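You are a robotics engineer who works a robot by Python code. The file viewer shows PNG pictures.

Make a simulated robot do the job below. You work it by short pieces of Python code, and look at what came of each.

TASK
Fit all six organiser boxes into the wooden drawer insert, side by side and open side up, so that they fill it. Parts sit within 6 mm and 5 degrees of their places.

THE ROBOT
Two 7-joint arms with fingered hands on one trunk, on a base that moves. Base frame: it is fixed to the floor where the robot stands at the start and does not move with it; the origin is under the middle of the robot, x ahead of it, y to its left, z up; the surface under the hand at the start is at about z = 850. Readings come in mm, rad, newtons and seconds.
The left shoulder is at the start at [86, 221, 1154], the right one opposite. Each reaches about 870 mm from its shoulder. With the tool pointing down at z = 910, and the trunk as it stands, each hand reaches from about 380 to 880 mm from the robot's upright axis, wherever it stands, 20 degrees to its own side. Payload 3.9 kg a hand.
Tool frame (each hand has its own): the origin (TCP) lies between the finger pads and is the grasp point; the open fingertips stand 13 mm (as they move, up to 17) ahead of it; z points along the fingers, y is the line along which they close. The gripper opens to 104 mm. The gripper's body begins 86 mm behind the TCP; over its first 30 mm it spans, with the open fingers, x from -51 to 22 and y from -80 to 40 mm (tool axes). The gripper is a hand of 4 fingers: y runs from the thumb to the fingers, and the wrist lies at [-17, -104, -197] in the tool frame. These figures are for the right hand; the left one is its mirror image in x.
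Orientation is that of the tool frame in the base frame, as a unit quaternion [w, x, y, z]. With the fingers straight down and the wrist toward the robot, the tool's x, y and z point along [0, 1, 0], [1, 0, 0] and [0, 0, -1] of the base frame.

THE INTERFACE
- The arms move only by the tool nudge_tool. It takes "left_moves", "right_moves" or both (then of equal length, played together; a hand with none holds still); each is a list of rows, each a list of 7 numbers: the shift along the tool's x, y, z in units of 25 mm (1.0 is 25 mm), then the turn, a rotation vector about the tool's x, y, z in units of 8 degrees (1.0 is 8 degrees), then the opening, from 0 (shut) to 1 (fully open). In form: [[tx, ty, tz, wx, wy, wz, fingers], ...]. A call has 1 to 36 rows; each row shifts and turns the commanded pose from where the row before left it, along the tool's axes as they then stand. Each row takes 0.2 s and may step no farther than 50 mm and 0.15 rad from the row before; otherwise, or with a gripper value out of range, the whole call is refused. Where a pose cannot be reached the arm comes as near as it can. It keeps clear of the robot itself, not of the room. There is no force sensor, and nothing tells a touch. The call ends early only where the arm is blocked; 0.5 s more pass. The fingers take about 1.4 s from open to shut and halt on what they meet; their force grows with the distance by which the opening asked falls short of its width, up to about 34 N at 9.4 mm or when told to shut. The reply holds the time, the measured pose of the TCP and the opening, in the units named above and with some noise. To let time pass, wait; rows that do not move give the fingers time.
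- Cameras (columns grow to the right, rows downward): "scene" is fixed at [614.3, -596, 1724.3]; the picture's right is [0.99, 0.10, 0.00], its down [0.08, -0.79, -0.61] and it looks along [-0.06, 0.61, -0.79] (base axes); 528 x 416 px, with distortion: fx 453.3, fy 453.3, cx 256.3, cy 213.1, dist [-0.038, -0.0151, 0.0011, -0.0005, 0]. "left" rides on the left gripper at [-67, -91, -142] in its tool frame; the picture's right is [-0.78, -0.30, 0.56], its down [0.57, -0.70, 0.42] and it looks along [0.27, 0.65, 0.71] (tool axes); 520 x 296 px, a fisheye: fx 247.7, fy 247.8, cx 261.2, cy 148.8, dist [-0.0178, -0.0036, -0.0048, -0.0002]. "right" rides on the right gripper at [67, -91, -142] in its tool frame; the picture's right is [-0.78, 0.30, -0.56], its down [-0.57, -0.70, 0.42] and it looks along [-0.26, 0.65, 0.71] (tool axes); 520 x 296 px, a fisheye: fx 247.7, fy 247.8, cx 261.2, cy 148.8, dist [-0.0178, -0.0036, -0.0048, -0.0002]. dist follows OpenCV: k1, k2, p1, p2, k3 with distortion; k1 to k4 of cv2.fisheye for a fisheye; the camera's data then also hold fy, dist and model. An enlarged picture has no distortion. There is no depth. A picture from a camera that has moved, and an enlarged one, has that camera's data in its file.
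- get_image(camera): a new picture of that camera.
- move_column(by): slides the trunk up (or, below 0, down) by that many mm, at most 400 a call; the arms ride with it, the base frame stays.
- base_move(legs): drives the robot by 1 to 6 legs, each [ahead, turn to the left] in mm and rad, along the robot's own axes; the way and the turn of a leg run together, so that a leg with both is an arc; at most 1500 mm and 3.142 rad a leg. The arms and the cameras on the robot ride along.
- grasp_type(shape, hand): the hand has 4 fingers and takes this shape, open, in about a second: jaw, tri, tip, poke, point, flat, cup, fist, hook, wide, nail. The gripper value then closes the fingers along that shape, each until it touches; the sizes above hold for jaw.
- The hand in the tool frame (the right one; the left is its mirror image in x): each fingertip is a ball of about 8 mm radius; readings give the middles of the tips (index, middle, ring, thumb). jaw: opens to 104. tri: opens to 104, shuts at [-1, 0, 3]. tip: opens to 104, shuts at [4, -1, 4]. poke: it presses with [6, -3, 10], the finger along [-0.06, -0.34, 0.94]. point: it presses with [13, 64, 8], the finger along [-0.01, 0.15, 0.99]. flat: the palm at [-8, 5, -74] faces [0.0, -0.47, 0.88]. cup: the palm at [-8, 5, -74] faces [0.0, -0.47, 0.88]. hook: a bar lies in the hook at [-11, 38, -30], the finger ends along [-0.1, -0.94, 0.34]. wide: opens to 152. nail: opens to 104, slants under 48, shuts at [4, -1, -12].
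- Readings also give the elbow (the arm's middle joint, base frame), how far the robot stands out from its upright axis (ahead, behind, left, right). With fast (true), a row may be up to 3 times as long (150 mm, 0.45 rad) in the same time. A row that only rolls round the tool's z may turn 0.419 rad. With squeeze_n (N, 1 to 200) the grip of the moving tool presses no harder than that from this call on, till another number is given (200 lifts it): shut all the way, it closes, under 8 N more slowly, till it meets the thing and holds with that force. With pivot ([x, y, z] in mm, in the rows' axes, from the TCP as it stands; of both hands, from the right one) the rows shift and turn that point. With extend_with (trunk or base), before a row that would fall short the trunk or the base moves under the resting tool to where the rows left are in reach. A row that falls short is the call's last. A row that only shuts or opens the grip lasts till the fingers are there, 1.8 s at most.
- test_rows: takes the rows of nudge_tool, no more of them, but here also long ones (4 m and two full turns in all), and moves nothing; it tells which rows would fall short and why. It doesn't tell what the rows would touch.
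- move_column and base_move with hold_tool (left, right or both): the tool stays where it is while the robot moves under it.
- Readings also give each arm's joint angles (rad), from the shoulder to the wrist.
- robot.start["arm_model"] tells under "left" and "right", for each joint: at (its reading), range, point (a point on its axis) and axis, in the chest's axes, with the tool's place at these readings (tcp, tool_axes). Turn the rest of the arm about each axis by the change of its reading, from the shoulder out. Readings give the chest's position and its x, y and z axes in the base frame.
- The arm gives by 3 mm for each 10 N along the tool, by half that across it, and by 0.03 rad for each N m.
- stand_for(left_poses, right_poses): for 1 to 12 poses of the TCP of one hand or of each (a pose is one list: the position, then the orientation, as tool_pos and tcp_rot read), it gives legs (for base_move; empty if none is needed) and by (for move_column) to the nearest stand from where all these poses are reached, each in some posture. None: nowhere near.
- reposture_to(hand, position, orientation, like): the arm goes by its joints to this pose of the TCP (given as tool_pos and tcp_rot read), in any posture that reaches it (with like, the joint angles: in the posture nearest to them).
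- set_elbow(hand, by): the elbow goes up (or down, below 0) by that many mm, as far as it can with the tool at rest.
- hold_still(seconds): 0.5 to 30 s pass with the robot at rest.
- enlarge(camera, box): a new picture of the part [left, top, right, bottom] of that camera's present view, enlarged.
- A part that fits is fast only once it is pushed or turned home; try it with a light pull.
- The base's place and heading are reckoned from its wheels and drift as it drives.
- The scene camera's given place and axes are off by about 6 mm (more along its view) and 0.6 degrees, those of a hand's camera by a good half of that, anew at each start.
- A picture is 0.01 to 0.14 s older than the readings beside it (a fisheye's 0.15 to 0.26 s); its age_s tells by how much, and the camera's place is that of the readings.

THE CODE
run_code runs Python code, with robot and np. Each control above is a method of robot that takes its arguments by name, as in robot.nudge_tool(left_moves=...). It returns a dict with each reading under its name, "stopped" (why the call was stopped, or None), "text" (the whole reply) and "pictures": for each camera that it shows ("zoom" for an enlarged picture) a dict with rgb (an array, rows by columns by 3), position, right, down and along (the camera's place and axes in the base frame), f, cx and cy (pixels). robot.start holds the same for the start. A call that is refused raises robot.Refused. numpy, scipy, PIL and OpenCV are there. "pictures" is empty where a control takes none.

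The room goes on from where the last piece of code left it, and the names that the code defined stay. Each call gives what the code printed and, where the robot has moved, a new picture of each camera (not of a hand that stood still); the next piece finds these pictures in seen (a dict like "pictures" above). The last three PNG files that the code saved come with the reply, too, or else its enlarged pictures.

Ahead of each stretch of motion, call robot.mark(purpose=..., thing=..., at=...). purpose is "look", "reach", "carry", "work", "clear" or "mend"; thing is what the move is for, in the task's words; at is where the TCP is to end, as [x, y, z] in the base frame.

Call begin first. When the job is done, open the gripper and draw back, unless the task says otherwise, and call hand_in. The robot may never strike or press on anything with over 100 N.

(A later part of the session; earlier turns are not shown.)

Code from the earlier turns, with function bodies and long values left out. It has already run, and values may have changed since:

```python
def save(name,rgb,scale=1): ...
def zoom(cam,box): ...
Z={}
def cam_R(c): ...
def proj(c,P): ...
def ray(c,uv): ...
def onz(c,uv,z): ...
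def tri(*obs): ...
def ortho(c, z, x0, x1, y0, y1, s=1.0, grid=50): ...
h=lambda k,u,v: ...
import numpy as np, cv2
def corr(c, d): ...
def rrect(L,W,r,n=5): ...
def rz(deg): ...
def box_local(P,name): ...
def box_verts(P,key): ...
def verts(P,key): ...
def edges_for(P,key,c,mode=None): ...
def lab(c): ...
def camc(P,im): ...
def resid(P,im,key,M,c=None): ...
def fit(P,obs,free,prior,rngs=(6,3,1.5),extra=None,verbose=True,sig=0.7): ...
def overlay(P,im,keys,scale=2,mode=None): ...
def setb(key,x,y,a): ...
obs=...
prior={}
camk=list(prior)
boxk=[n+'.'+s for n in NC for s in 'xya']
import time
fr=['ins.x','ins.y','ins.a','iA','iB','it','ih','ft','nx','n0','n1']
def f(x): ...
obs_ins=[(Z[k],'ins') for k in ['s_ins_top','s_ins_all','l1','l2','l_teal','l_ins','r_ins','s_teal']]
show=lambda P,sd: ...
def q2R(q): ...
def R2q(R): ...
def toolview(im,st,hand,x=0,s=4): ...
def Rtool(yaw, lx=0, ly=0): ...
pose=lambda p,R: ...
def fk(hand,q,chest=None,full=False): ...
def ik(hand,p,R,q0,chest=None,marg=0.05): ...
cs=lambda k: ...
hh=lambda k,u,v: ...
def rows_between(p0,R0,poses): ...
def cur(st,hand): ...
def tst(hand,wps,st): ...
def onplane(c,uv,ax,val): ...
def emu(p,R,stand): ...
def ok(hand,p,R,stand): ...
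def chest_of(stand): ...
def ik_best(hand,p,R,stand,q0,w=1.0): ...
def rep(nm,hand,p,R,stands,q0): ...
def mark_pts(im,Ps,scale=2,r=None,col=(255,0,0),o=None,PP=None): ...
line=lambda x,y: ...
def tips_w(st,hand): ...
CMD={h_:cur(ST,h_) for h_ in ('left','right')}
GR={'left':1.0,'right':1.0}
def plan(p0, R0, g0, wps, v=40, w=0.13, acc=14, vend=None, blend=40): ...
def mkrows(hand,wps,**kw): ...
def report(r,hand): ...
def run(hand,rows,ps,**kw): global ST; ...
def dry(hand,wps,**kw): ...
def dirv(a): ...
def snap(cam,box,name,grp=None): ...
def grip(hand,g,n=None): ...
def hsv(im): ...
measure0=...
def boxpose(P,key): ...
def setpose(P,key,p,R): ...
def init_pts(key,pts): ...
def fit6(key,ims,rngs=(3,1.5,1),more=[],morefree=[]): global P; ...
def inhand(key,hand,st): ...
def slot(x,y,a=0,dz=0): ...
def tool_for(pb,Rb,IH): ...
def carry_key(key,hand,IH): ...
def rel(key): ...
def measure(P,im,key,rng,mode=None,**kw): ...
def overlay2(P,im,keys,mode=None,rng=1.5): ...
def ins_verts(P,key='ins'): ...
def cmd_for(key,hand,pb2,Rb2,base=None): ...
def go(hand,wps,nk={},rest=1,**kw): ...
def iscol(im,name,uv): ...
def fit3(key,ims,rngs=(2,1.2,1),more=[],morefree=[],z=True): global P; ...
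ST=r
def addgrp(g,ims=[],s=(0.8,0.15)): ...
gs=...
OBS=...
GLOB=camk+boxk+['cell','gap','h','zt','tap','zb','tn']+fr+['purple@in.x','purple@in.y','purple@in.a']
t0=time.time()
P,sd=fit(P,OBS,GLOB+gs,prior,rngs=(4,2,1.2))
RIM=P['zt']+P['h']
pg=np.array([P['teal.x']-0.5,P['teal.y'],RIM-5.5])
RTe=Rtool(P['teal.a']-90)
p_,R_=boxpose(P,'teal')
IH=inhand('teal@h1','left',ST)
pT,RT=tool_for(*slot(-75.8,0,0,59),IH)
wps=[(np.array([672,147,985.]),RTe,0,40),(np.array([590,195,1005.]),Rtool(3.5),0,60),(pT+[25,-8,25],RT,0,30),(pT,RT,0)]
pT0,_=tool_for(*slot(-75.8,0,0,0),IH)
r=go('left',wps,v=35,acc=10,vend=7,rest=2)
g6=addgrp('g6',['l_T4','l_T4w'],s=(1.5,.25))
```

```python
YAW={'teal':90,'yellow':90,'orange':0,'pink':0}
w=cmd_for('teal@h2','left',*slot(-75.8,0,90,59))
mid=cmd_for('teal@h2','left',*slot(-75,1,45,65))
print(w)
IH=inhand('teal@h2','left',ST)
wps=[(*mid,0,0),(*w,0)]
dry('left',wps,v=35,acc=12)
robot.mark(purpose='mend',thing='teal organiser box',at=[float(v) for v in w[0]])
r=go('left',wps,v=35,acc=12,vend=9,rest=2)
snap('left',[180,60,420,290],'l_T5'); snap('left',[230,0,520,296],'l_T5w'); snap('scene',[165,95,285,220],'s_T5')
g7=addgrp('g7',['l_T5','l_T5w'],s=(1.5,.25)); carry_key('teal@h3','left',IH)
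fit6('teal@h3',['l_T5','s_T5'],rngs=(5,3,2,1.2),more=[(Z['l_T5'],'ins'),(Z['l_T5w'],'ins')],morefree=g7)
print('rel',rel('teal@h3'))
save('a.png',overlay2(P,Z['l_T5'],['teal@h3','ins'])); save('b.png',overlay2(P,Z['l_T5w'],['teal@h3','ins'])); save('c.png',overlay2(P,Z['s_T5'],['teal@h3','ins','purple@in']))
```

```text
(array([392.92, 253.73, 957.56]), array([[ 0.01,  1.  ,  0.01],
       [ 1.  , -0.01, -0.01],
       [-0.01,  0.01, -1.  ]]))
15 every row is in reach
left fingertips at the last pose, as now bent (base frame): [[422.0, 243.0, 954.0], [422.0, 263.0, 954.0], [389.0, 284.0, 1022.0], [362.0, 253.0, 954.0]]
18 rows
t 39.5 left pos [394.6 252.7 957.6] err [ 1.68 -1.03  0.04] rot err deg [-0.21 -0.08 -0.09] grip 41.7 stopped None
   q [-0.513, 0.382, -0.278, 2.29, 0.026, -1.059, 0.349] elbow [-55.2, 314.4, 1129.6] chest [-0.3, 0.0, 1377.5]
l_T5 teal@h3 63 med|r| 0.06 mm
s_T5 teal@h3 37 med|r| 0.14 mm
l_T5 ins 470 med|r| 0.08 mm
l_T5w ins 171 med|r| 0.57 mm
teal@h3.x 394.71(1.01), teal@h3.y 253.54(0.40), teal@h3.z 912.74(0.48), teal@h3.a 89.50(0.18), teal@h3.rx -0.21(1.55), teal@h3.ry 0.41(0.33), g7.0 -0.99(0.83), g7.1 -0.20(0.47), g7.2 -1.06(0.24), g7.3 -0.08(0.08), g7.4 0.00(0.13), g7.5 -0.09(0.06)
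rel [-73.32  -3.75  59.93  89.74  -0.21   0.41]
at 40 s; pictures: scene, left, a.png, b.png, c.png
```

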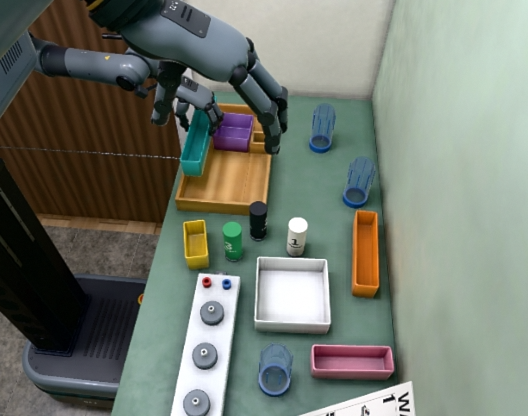

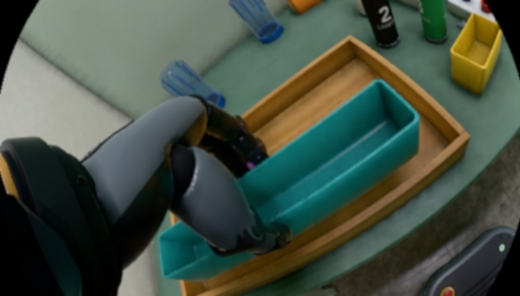

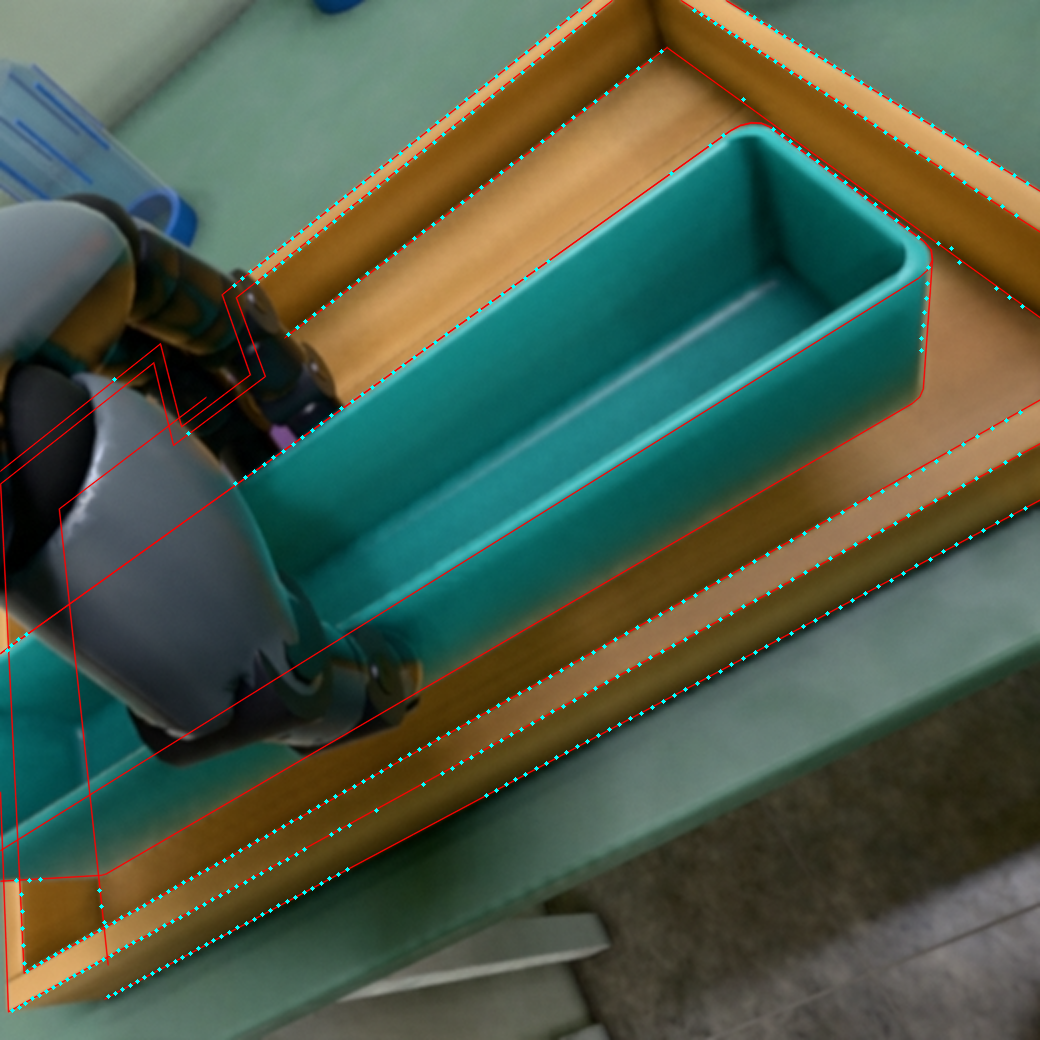

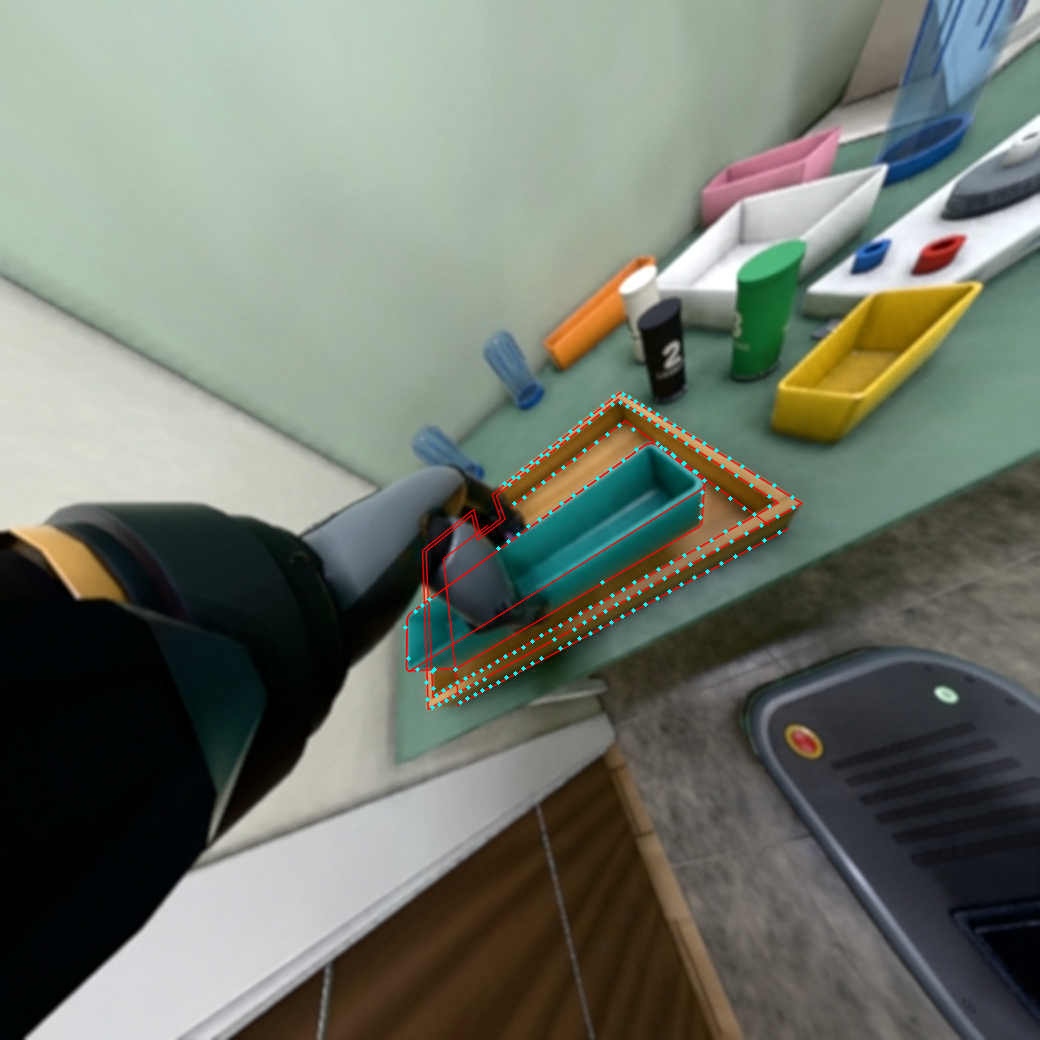

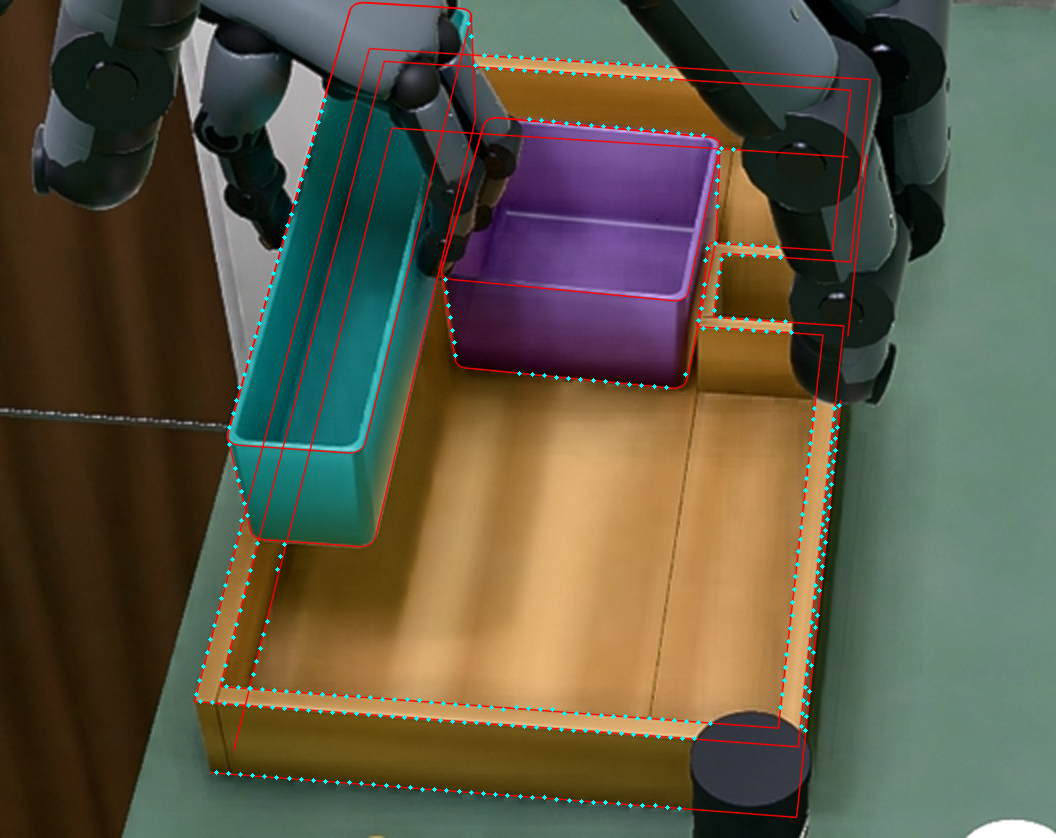

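```python
def measure(P,im,key,rng,mode=None,**kw):
    M=measure0(P,im,key,rng,mode,**kw)
    if len(M)==0: return M
    name=key.split('@')[0]
    if name=='ins':
        k=iscol(im,name,M[:,3:5]+3*M[:,5:7])|iscol(im,name,M[:,3:5]-3*M[:,5:7])
        H_=hsv(im)
        for s_ in (3,-3):
            o=M[:,3:5]+s_*M[:,5:7]; k&=H_[np.clip(o[:,1].round().astype(int),0,H_.shape[0]-1),np.clip(o[:,0].round().astype(int),0,H_.shape[1]-1),2]>.1
    else:
        c=camc(P,im); ctr=proj(c,verts(P,key).mean(0))[0]; sg=np.where(((ctr-M[:,3:5])*M[:,5:7]).sum(1)>0,1,-1)[:,None]
        k=iscol(im,name,M[:,3:5]+sg*3*M[:,5:7])
        if im.get('loose',True): k|=iscol(im,name,M[:,3:5]+sg*8*M[:,5:7])|iscol(im,name,M[:,3:5]+sg*16*M[:,5:7])
        if mode!='top': k&=~iscol(im,name,M[:,3:5]-sg*5*M[:,5:7])
    return M[k]
snap('scene',[172,105,245,185],'s_T5b')
fit6('teal@h3',['l_T5','s_T5','s_T5b'],rngs=(1.5,1.2,1),more=[(Z['l_T5'],'ins'),(Z['l_T5w'],'ins')],morefree=g7)
print('rel',rel('teal@h3'),'U',rel('purple@in'))
def relV(key):
    p0,R0=slot(0,0); return (verts(P,key)-p0)@R0
print(relV('teal@h3')[[22,27,32,37]], relV('purple@in')[[2,7,9,10,12,17]])
save('a.png',overlay2(P,Z['l_T5'],['teal@h3'])); save('c.png',overlay2(P,Z['s_T5b'],['teal@h3','ins','purple@in']))
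```

```text
l_T5 teal@h3 139 med|r| 0.07 mm
s_T5 teal@h3 71 med|r| 0.24 mm
s_T5b teal@h3 79 med|r| 0.10 mm
l_T5 ins 469 med|r| 0.08 mm
l_T5w ins 171 med|r| 0.58 mm
teal@h3.x 394.91(0.18), teal@h3.y 253.44(0.30), teal@h3.z 912.30(0.30), teal@h3.a 89.52(0.08), teal@h3.rx -0.41(0.34), teal@h3.ry 0.50(0.19), g7.0 -0.97(0.65), g7.1 -0.07(0.47), g7.2 -0.91(0.24), g7.3 -0.06(0.08), g7.4 0.02(0.11), g7.5 -0.11(0.06)
rel [-73.13  -3.86  59.5   89.75  -0.41   0.5 ] U [-0.8  75.39  0.   -2.39  0.    0.  ]
[[ -93.98  117.66   59.4 ]
 [ -95.03 -125.17   61.52]
 [ -52.29 -125.35   61.83]
 [ -51.24  117.47   59.71]] [[ 49.11 121.3   50.75]
 [-46.71 125.3   50.75]
 [-48.32 121.83  50.75]
 [-52.02  33.08  50.75]
 [-50.71  29.49  50.75]
 [ 45.1   25.48  50.75]]
at 40 s; pictures: a.png, c.png
```

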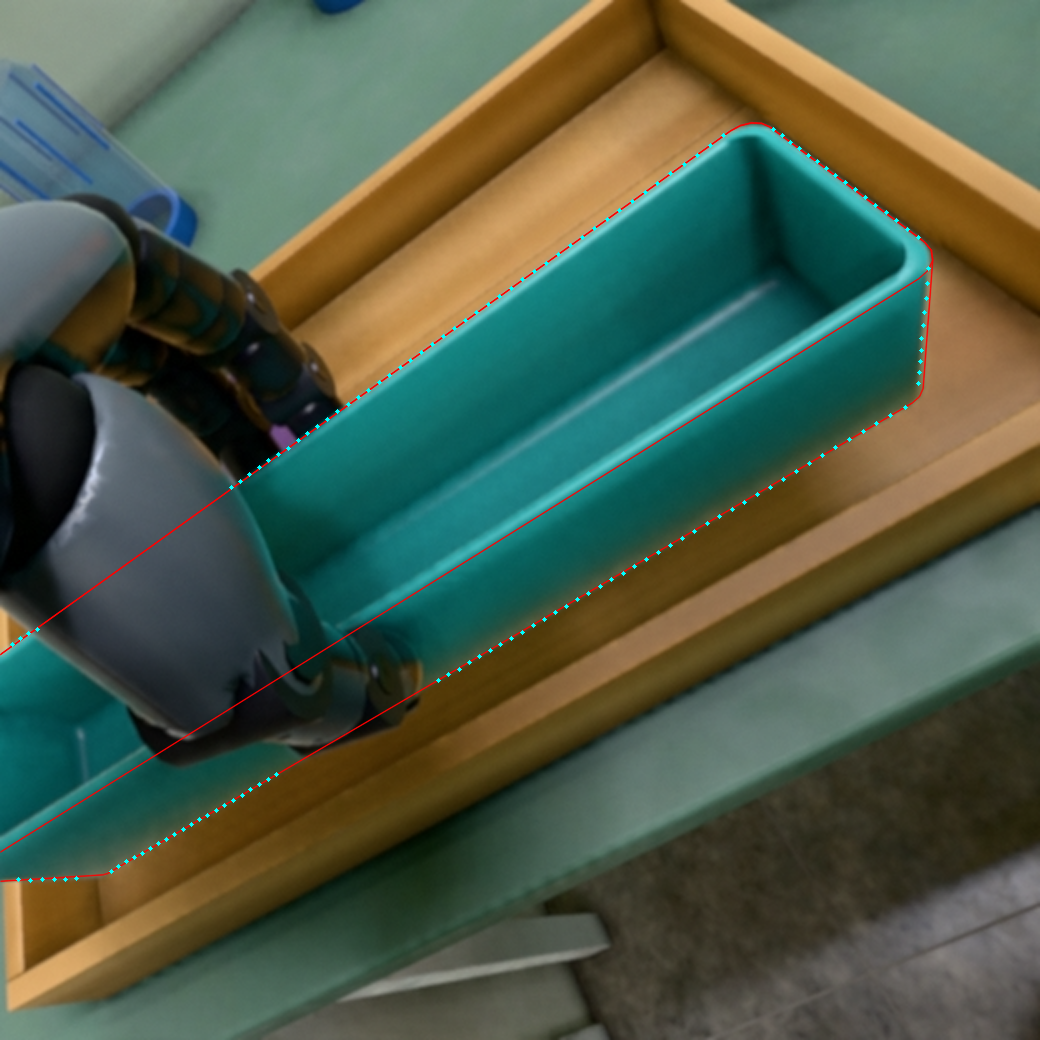

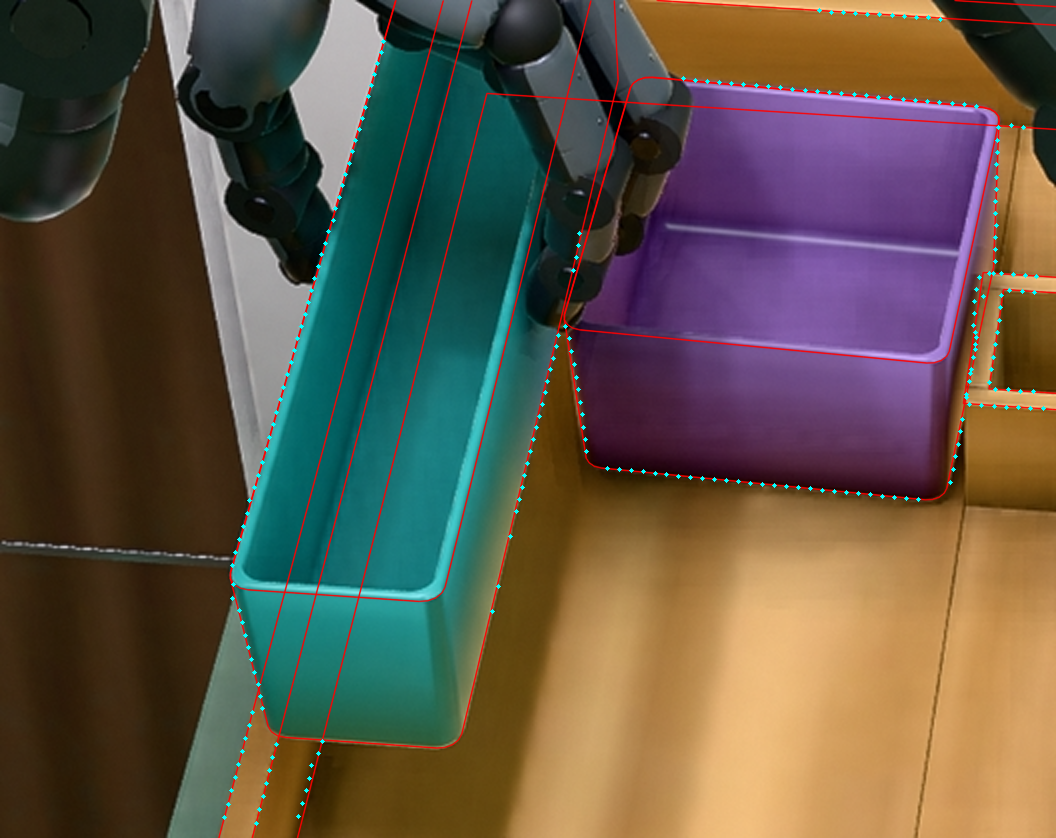

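```python
key='teal@h3'
w0=cmd_for(key,'left',*slot(-76.2,0,90,55)); w1=cmd_for(key,'left',*slot(-76.2,0,90,3.5))
robot.mark(purpose='carry',thing='teal organiser box',at=[float(v) for v in w1[0]])
IH=inhand(key,'left',ST)
r=go('left',[(*w0,0,2),(*w1,0)],v=9,acc=4,vend=4,rest=2)
snap('left',[180,60,420,290],'l_T6'); snap('scene',[172,110,250,215],'s_T6')
g8=addgrp('g8',['l_T6'],s=(1.5,.25)); carry_key('teal@h4','left',IH)
fit6('teal@h4',['l_T6','s_T6'],rngs=(3,2,1.2),more=[(Z['l_T6'],'ins')],morefree=g8)
print('rel',rel('teal@h4'))
save('a.png',overlay2(P,Z['l_T6'],['teal@h4','ins'])); save('c.png',overlay2(P,Z['s_T6'],['teal@h4','ins','purple@in']))
```

```text
11 rows
t 41.8 left pos [392.1 256.2 902.8] err [ 1.91 -0.99  1.23] rot err deg [-0.14  0.08 -0.01] grip 42.1 stopped None
   q [-0.515, 0.349, -0.298, 2.128, -0.019, -0.918, 0.351] elbow [-59.7, 305.2, 1126.8] chest [-0.3, -0.1, 1377.5]
l_T6 teal@h4 72 med|r| 0.06 mm
s_T6 teal@h4 65 med|r| 0.07 mm
l_T6 ins 342 med|r| 0.07 mm
teal@h4.x 391.63(0.32), teal@h4.y 257.21(0.41), teal@h4.z 856.53(0.34), teal@h4.a 89.73(0.14), teal@h4.rx 0.13(0.55), teal@h4.ry -0.37(0.26), g8.0 -0.54(0.82), g8.1 -0.20(0.54), g8.2 -1.12(0.34), g8.3 -0.01(0.11), g8.4 -0.05(0.14), g8.5 -0.10(0.07)
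rel [-76.42  -0.1    3.72  89.96   0.13  -0.37]
at 42 s; pictures: scene, left, a.png, c.png
```

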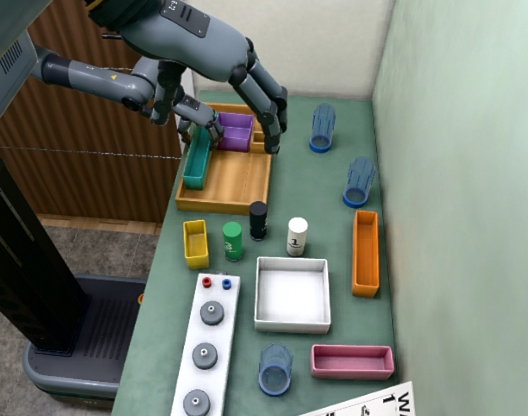

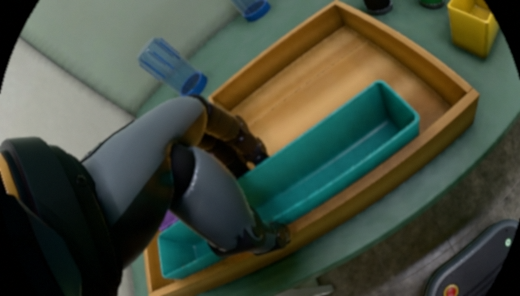

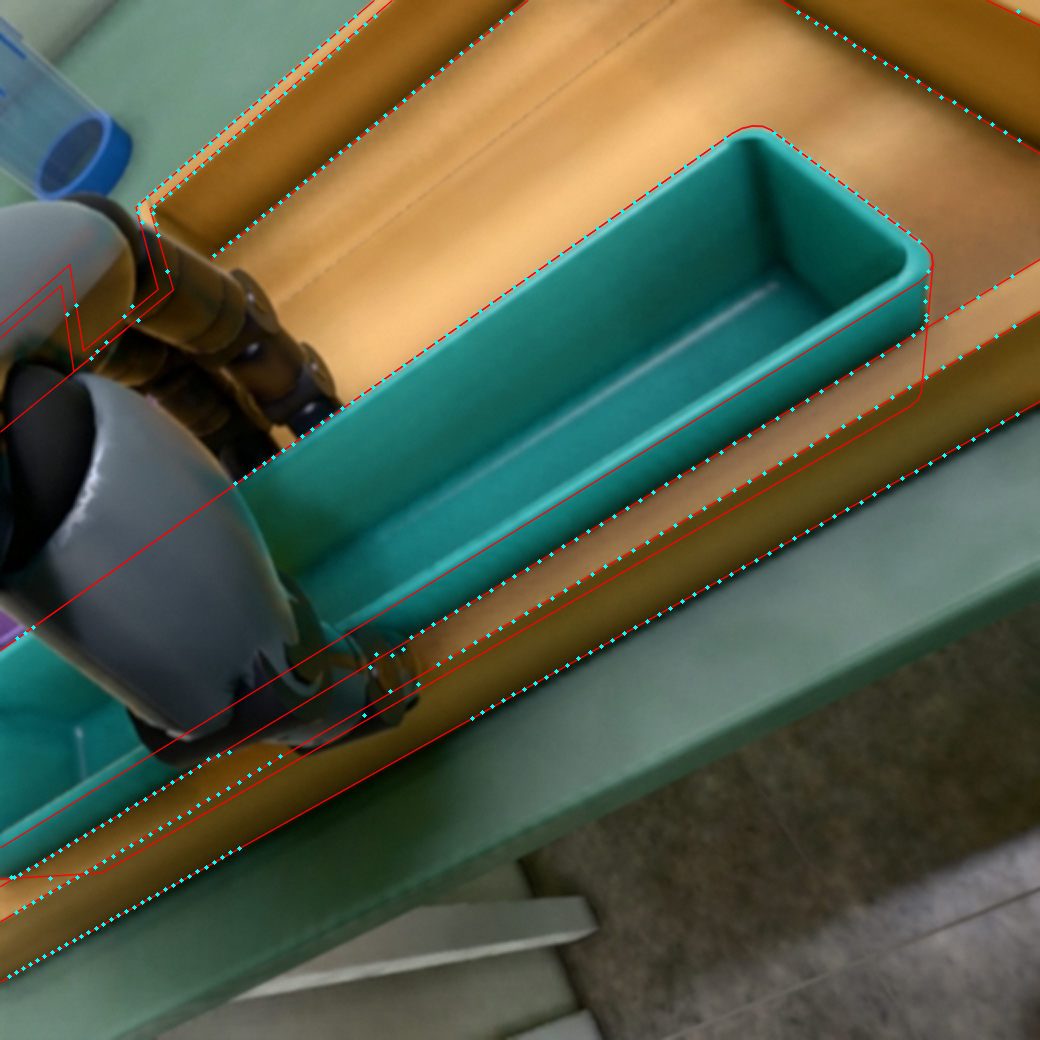

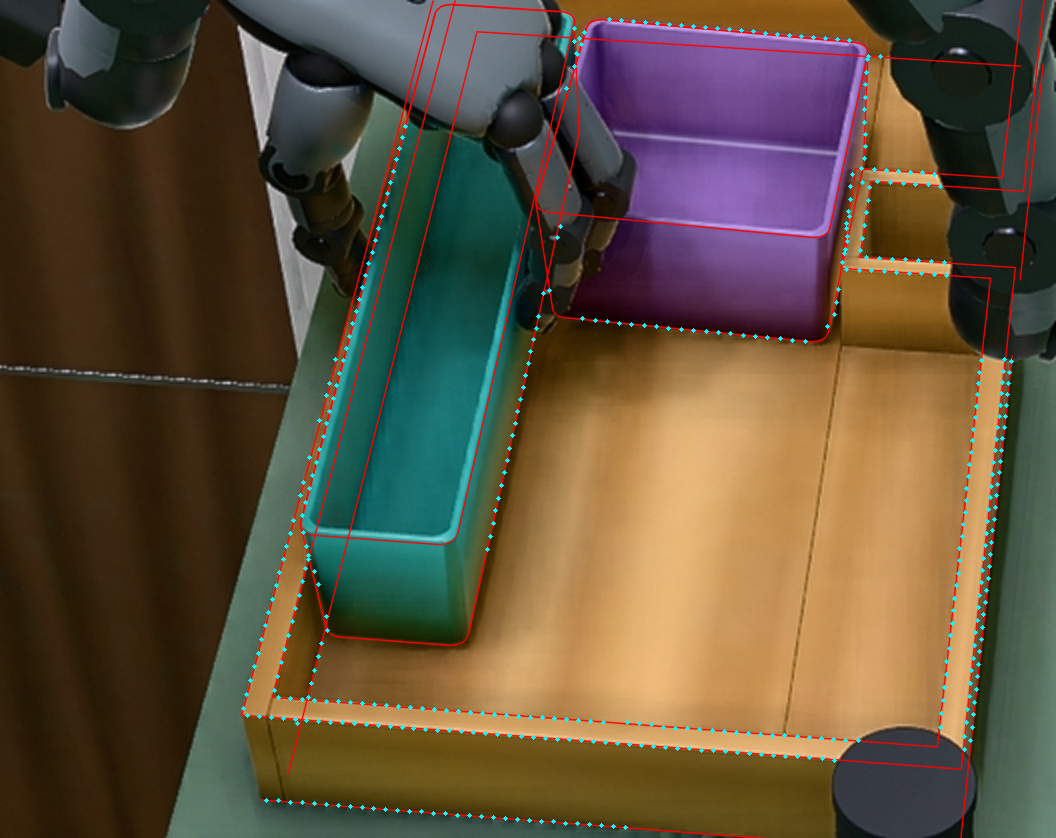

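```python
p,R=CMD['left']
robot.mark(purpose='clear',thing='teal organiser box',at=[float(v) for v in p+[0,0,45]])
r=grip('left',0.62)
RY=Rtool(P['yellow.a']-90); pgY=np.array([P['yellow.x'],P['yellow.y'],RIM-4.5])+14*dirv(P['yellow.a'])
wps=[(p+[0,0,48],R,.62,30),(pgY+[-4,15,60],RY,.62,35),(pgY+[-2,0,32],RY,.62)]
dry('left',wps)
robot.mark(purpose='reach',thing='yellow organiser box',at=[float(v) for v in pgY])
r=go('left',wps,v=36,acc=12,vend=8,rest=2); print(r['left_fingertips'])
snap('left',[190,70,410,290],'l_Y1'); snap('left',[230,0,520,296],'l_Y1w'); snap('scene',[160,190,260,285],'s_Y1'); snap('scene',[170,95,290,220],'s_I1')
g9=addgrp('g9',['l_Y1','l_Y1w'],s=(1.5,.25))
P,sd=fit(P,[(Z['l_Y1'],'yellow'),(Z['s_Y1'],'yellow'),(Z['l_Y1w'],'white'),(Z['l_Y1'],'white')],g9+['yellow.x','yellow.y','yellow.a'],prior,rngs=(4,2,1.2)); show(P,sd)
save('a.png',overlay2(P,Z['l_Y1'],['yellow','white'])); save('b.png',mark_pts(Z['s_Y1'],tips_w(ST,'left'),r=8,o=overlay2(P,Z['s_Y1'],['yellow'])))
P['teal@in.x'],P['teal@in.y'],_=slot(-76.4,0)[0]; P['teal@in.a']=P['ins.a']+90
save('c.png',overlay2(P,Z['s_I1'],['teal@in','purple@in','ins']))
```

```text
t 43.4 left pos [391.9 256.1 902.4] err [ 1.71 -1.09  0.83] rot err deg [-0.14  0.08  0.07] grip 64.3 stopped None
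   q [-0.517, 0.347, -0.298, 2.126, -0.021, -0.915, 0.353] elbow [-59.3, 303.7, 1128.5] chest [-0.4, -0.1, 1377.5]
[[-9.6, 39.9, 4.6], [10.6, 39.6, 3.2], [29.9, -6.9, -53.9], [0.8, -40.6, 2.8]]
11 every row is in reach
left fingertips at the last pose, as now bent (base frame): [[467.0, -27.0, 923.0], [462.0, -7.0, 923.0], [411.0, 1.0, 981.0], [385.0, -36.0, 924.0]]
15 rows
t 46.5 left pos [425.6 -27.  928.4] err [ 1.57 -1.17  1.92] rot err deg [ 0.09 -0.07 -0.01] grip 64.2 stopped None
   q [0.176, 0.22, -1.11, 1.763, -0.387, -1.522, 1.401] elbow [137.0, 255.7, 1094.1] chest [0.5, -0.3, 1376.5]
[[-9.6, 39.9, 4.6], [10.6, 39.6, 3.2], [29.9, -6.9, -53.9], [0.8, -40.6, 2.8]]
l_Y1 yellow 76 med|r| 0.07 mm
s_Y1 yellow 86 med|r| 0.18 mm
l_Y1w white 21 med|r| 0.52 mm
l_Y1 white 26 med|r| 0.13 mm
g9.0 -0.73(0.76), g9.1 -0.18(0.66), g9.2 1.44(0.64), g9.3 -0.04(0.15), g9.4 -0.05(0.19), g9.5 0.24(0.14), yellow.x 429.28(0.17), yellow.y -39.35(0.26), yellow.a 103.20(0.23)
at 47 s; pictures: scene, left, a.png, b.png, c.png
```

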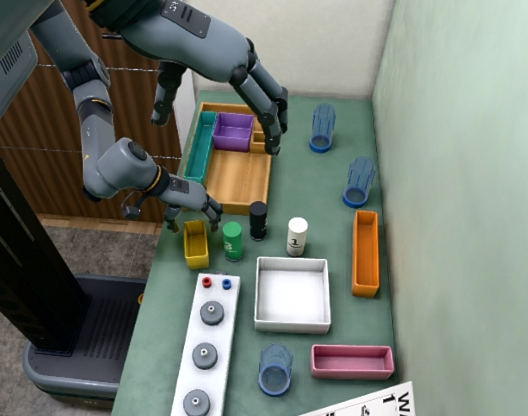

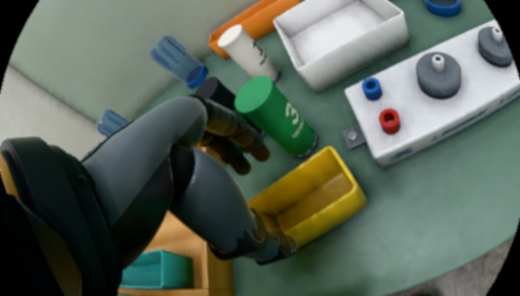

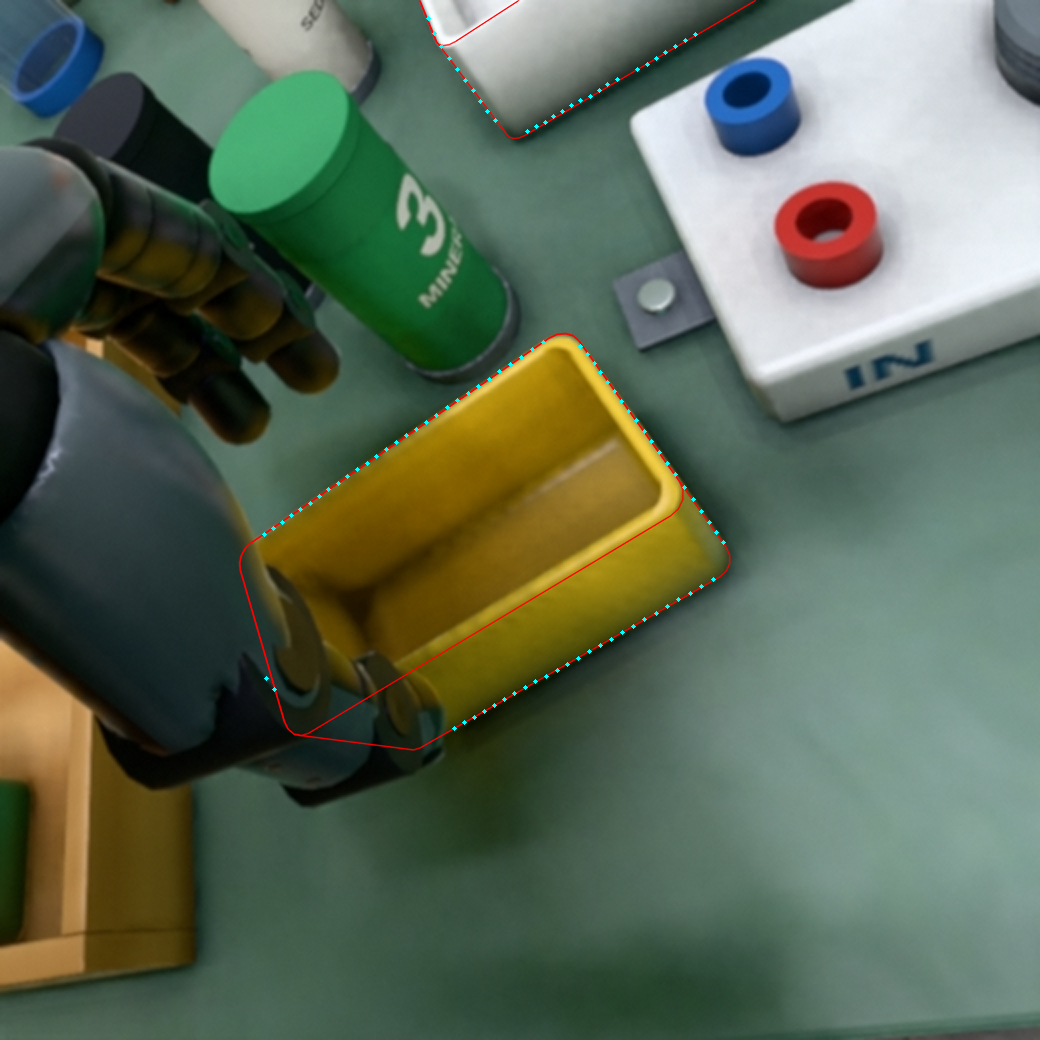

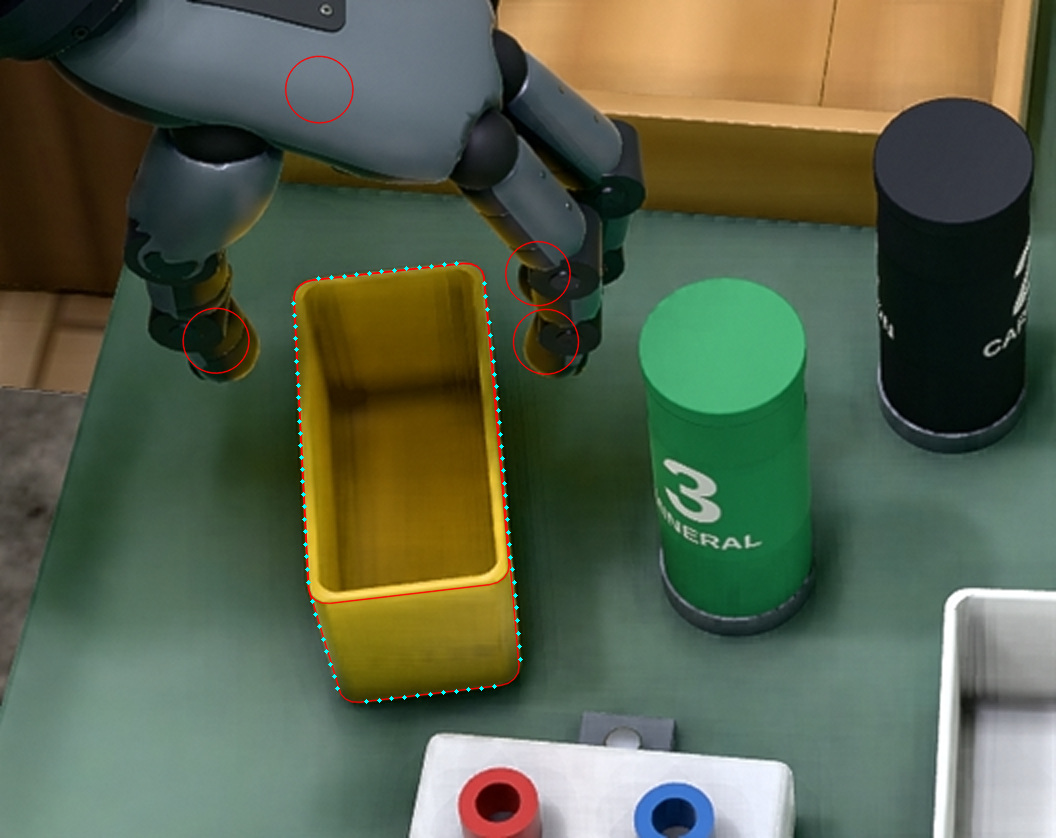

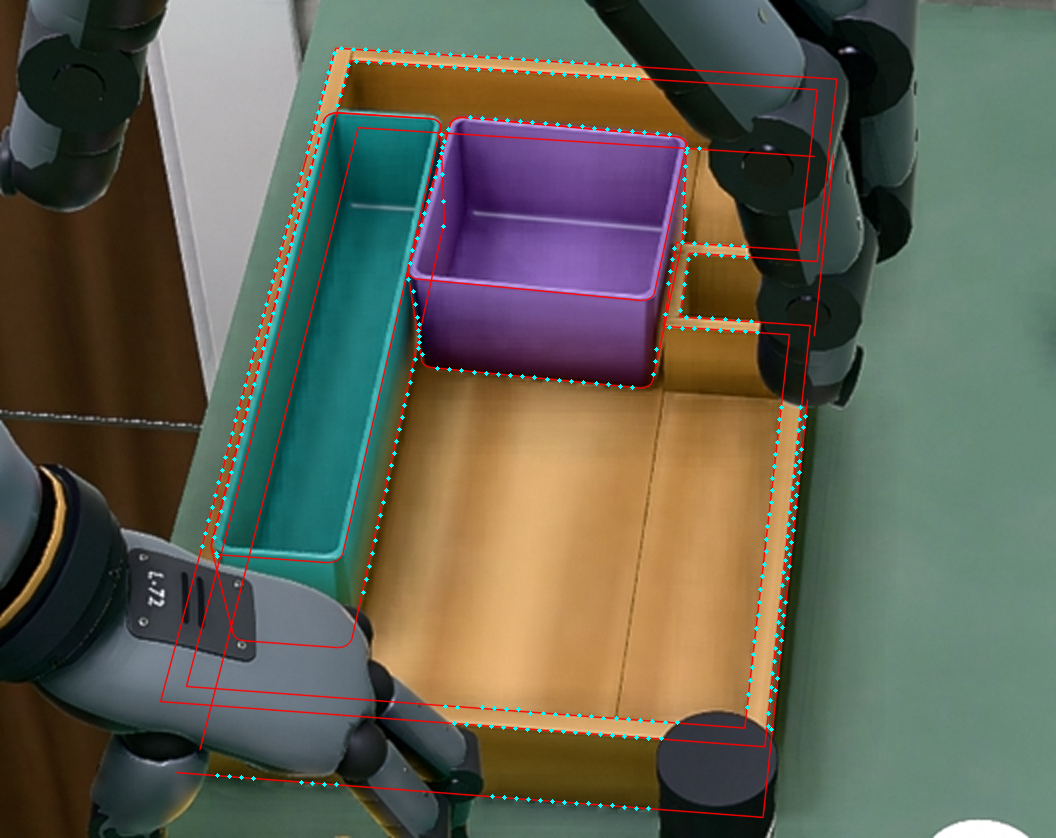

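```python
def eff(im,hand):
    # tool pose as the fitted hand camera gives it
    c=camc(P,im); d=np.array([P[hand+'.%d'%i] for i in range(6)]); c0=corr(im,d)
    D=cam_R(c).T@cam_R(c0); p,R=cur(im['st'],hand)
    m=np.array([-67 if hand=='left' else 67,-91,-142.]); p=np.array(im['position'])-R@m
    return c['position']+D@(p-c0['position']),D@R
pe,Re=eff(Z['l_Y1'],'left'); e=pe-CMD['left'][0]; print('eff err',e)
pg=pgY-np.clip(e,-3,3)
robot.mark(purpose='reach',thing='yellow organiser box',at=[float(v) for v in pgY])
r=go('left',[(pg,RY,.62)],v=14,acc=8,vend=6,rest=0)
r=grip('left',0,12)
robot.mark(purpose='carry',thing='yellow organiser box',at=[544,396,902])
r=go('left',[(pg+[0,0,14],RY,0)],v=10,acc=6,rest=1); print(r['left_fingertips'])
snap('left',[190,70,410,290],'l_Y2'); snap('scene',[160,190,260,285],'s_Y2')
p_,R_=boxpose(P,'yellow'); setpose(P,'yellow@h1',p_+[0,0,14],R_); g10=addgrp('g10',['l_Y2'],s=(1,.2))
fit6('yellow@h1',['l_Y2','s_Y2'],rngs=(5,3,2,1.2),morefree=g10)
IH=inhand('yellow@h1','left',ST); print(IH)
save('a.png',overlay2(P,Z['l_Y2'],['yellow@h1'])); save('c.png',overlay2(P,Z['s_Y2'],['yellow@h1']))
```

```text
eff err [ 3.26 -0.9   1.83]
5 rows
t 48.0 left pos [424.4 -26.6 893.6] err [ 1.37 -1.67  0.95] rot err deg [-0.07 -0.09 -0.17] grip 64.2 stopped None
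   q [0.161, 0.218, -1.126, 1.669, -0.408, -1.435, 1.452] elbow [131.3, 257.8, 1094.9] chest [0.4, 0.1, 1376.5]
t 49.3 left pos [424.5 -26.8 893.5] err [ 1.47 -1.87  0.85] rot err deg [-0.07 -0.09 -0.17] grip 43.8 stopped None
   q [0.162, 0.218, -1.126, 1.667, -0.408, -1.435, 1.452] elbow [131.3, 257.8, 1094.9] chest [0.5, -0.1, 1376.5]
[[-8.9, 28.8, 3.3], [10.7, 28.9, 3.8], [29.9, -6.3, -55.2], [0.0, -31.3, 3.0]]
4 rows
t 50.4 left pos [423.2 -26.4 906.9] err [ 0.17 -1.47  0.25] rot err deg [-0.07 -0.09 -0.01] grip 41.6 stopped None
   q [0.159, 0.218, -1.117, 1.707, -0.407, -1.466, 1.428] elbow [134.2, 257.2, 1094.3] chest [0.5, -0.0, 1376.5]
[[-8.9, 28.8, 3.3], [10.9, 28.1, 3.8], [30.6, -5.0, -64.1], [0.0, -31.3, 3.0]]
l_Y2 yellow@h1 74 med|r| 0.06 mm
s_Y2 yellow@h1 72 med|r| 0.11 mm
yellow@h1.x 427.84(0.37), yellow@h1.y -39.46(0.68), yellow@h1.z 862.44(0.95), yellow@h1.a 103.49(0.27), yellow@h1.rx -0.37(0.44), yellow@h1.ry -0.46(0.55), g10.0 0.08(0.61), g10.1 -0.31(0.83), g10.2 0.16(0.85), g10.3 0.04(0.17), g10.4 -0.01(0.17), g10.5 -0.01(0.19)
(array([-13.71,   1.47,  44.48]), array([[ 1.  , -0.  , -0.01],
       [-0.  , -1.  , -0.01],
       [-0.01,  0.01, -1.  ]]))
at 50 s; pictures: scene, left, a.png, c.png
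```

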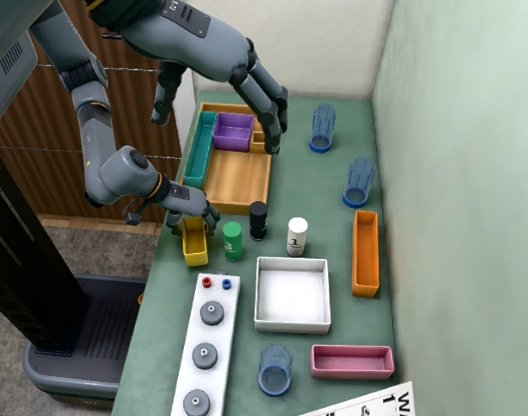

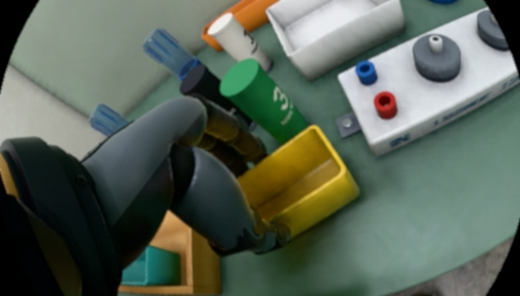

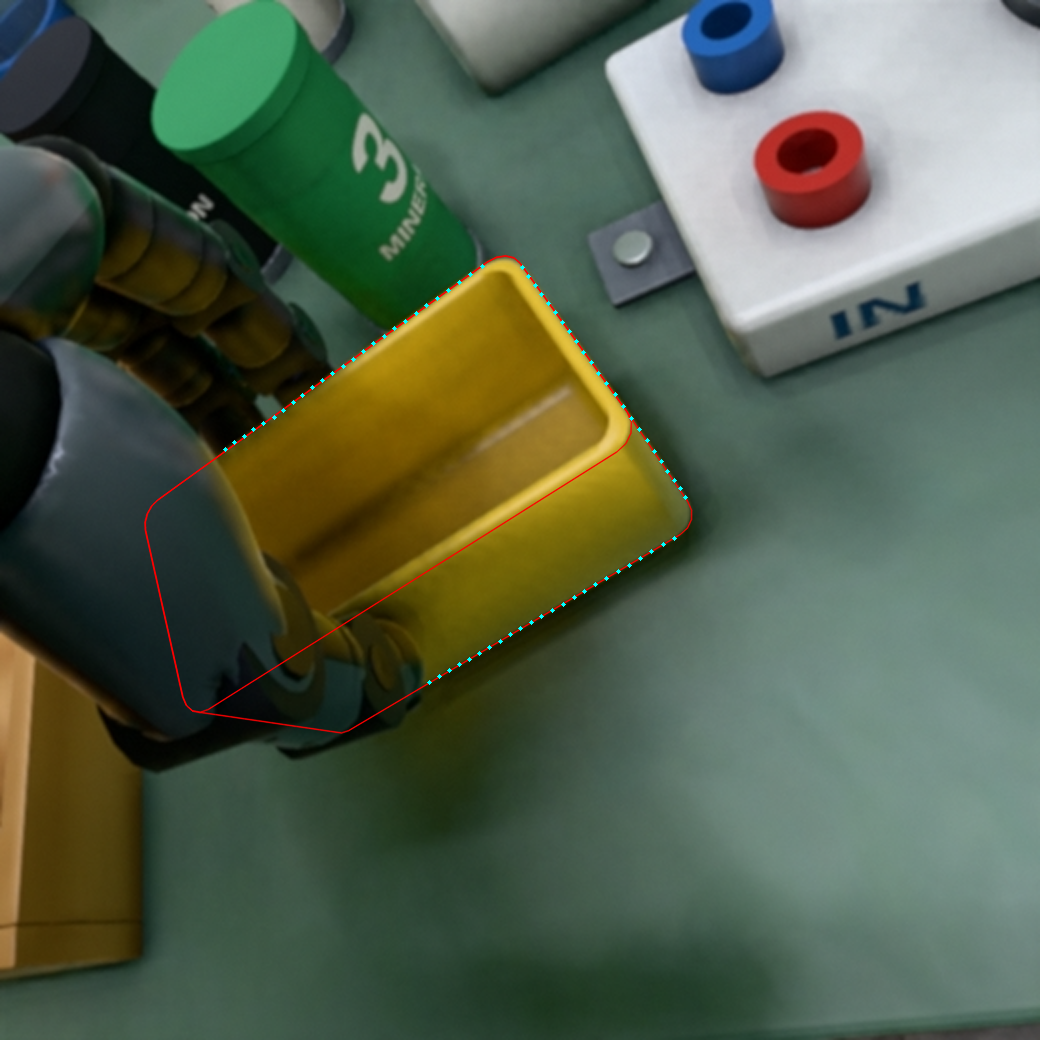

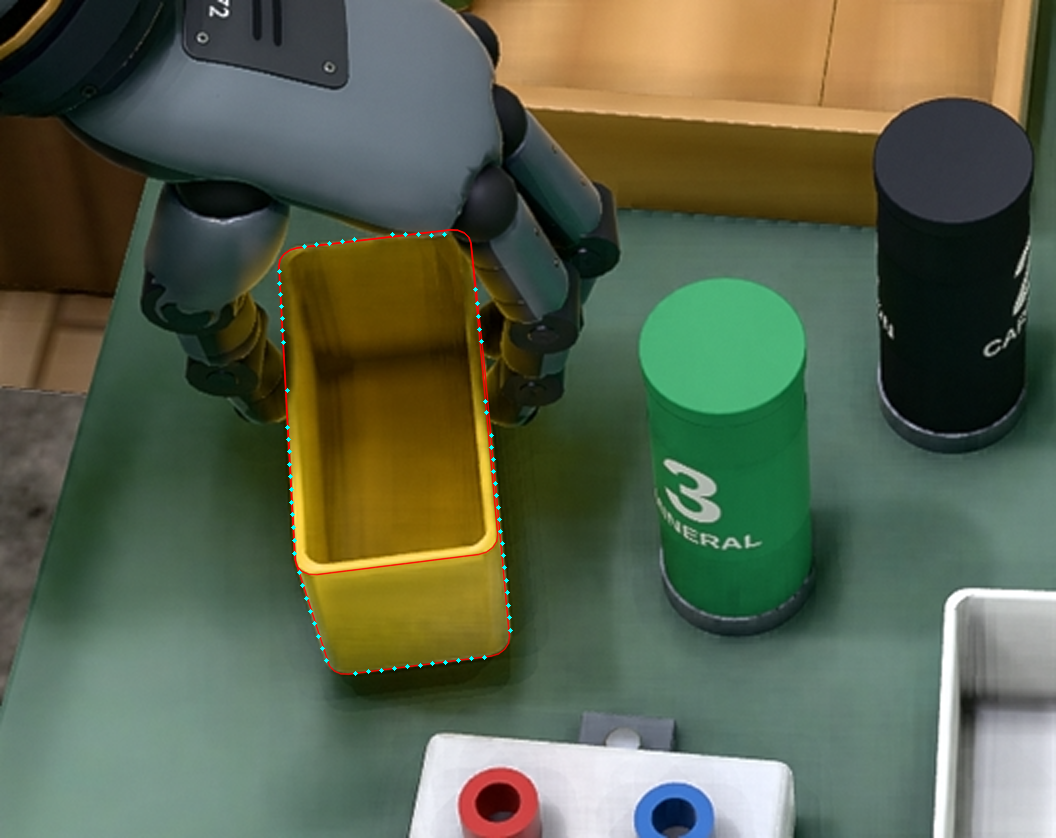

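```python
pT,RT=tool_for(*slot(76,125.2,90,59),IH); print(pT,np.degrees(np.arctan2(RT[1,1],RT[0,1])))
p,R=CMD['left']
wps=[(p+[0,8,75],R,0,45),(pT+[-15,-50,25],RT,0,45),(pT,RT,0)]
robot.mark(purpose='carry',thing='yellow organiser box',at=[float(v) for v in pT-[0,0,55]])
dry('left',wps,v=40,acc=12)
r=go('left',wps,v=40,acc=12,vend=8,rest=2)
snap('left',[190,70,410,290],'l_Y3'); snap('left',[230,0,520,296],'l_Y3w'); snap('scene',[215,75,303,155],'s_Y3')
g11=addgrp('g11',['l_Y3','l_Y3w'],s=(1.5,.25)); carry_key('yellow@h2','left',IH)
fit6('yellow@h2',['l_Y3','s_Y3'],rngs=(4,2.5,1.5,1.2),more=[(Z['l_Y3'],'ins'),(Z['l_Y3w'],'ins'),(Z['l_Y3'],'purple@in')],morefree=g11)
print('rel',rel('yellow@h2'))
save('a.png',overlay2(P,Z['l_Y3'],['yellow@h2','ins','purple@in'])); save('b.png',overlay2(P,Z['l_Y3w'],['yellow@h2','ins','teal@in'])); save('c.png',overlay2(P,Z['s_Y3'],['yellow@h2','ins','purple@in']))
```

```text
[543.45 396.03 956.16] -0.48944526734675065
16 every row is in reach
left fingertips at the last pose, as now bent (base frame): [[573.0, 385.0, 952.0], [572.0, 405.0, 952.0], [539.0, 425.0, 1020.0], [513.0, 395.0, 953.0]]
19 rows
t 54.6 left pos [544.2 396.2 954.2] err [ 0.75  0.17 -1.96] rot err deg [-0.02  0.11  0.  ] grip 41.6 stopped None
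   q [0.014, 1.04, -0.394, 1.78, 0.649, -0.782, 0.543] elbow [100.4, 465.0, 1219.9] chest [0.7, 0.2, 1376.0]
l_Y3 yellow@h2 47 med|r| 0.06 mm
s_Y3 yellow@h2 9 med|r| 0.11 mm
l_Y3 ins 301 med|r| 0.16 mm
l_Y3w ins 282 med|r| 0.39 mm
l_Y3 purple@in 43 med|r| 0.84 mm
yellow@h2.x 545.10(0.95), yellow@h2.y 382.51(1.19), yellow@h2.z 909.96(1.25), yellow@h2.a 90.07(1.03), yellow@h2.rx 0.44(1.64), yellow@h2.ry -0.23(1.35), g11.0 -0.99(0.42), g11.1 -0.76(0.53), g11.2 -0.31(0.40), g11.3 -0.13(0.12), g11.4 -0.23(0.12), g11.5 -0.38(0.07)
rel [ 76.53 125.83  57.15  90.31   0.44  -0.23]
at 55 s; pictures: scene, left, a.png, b.png, c.png
```

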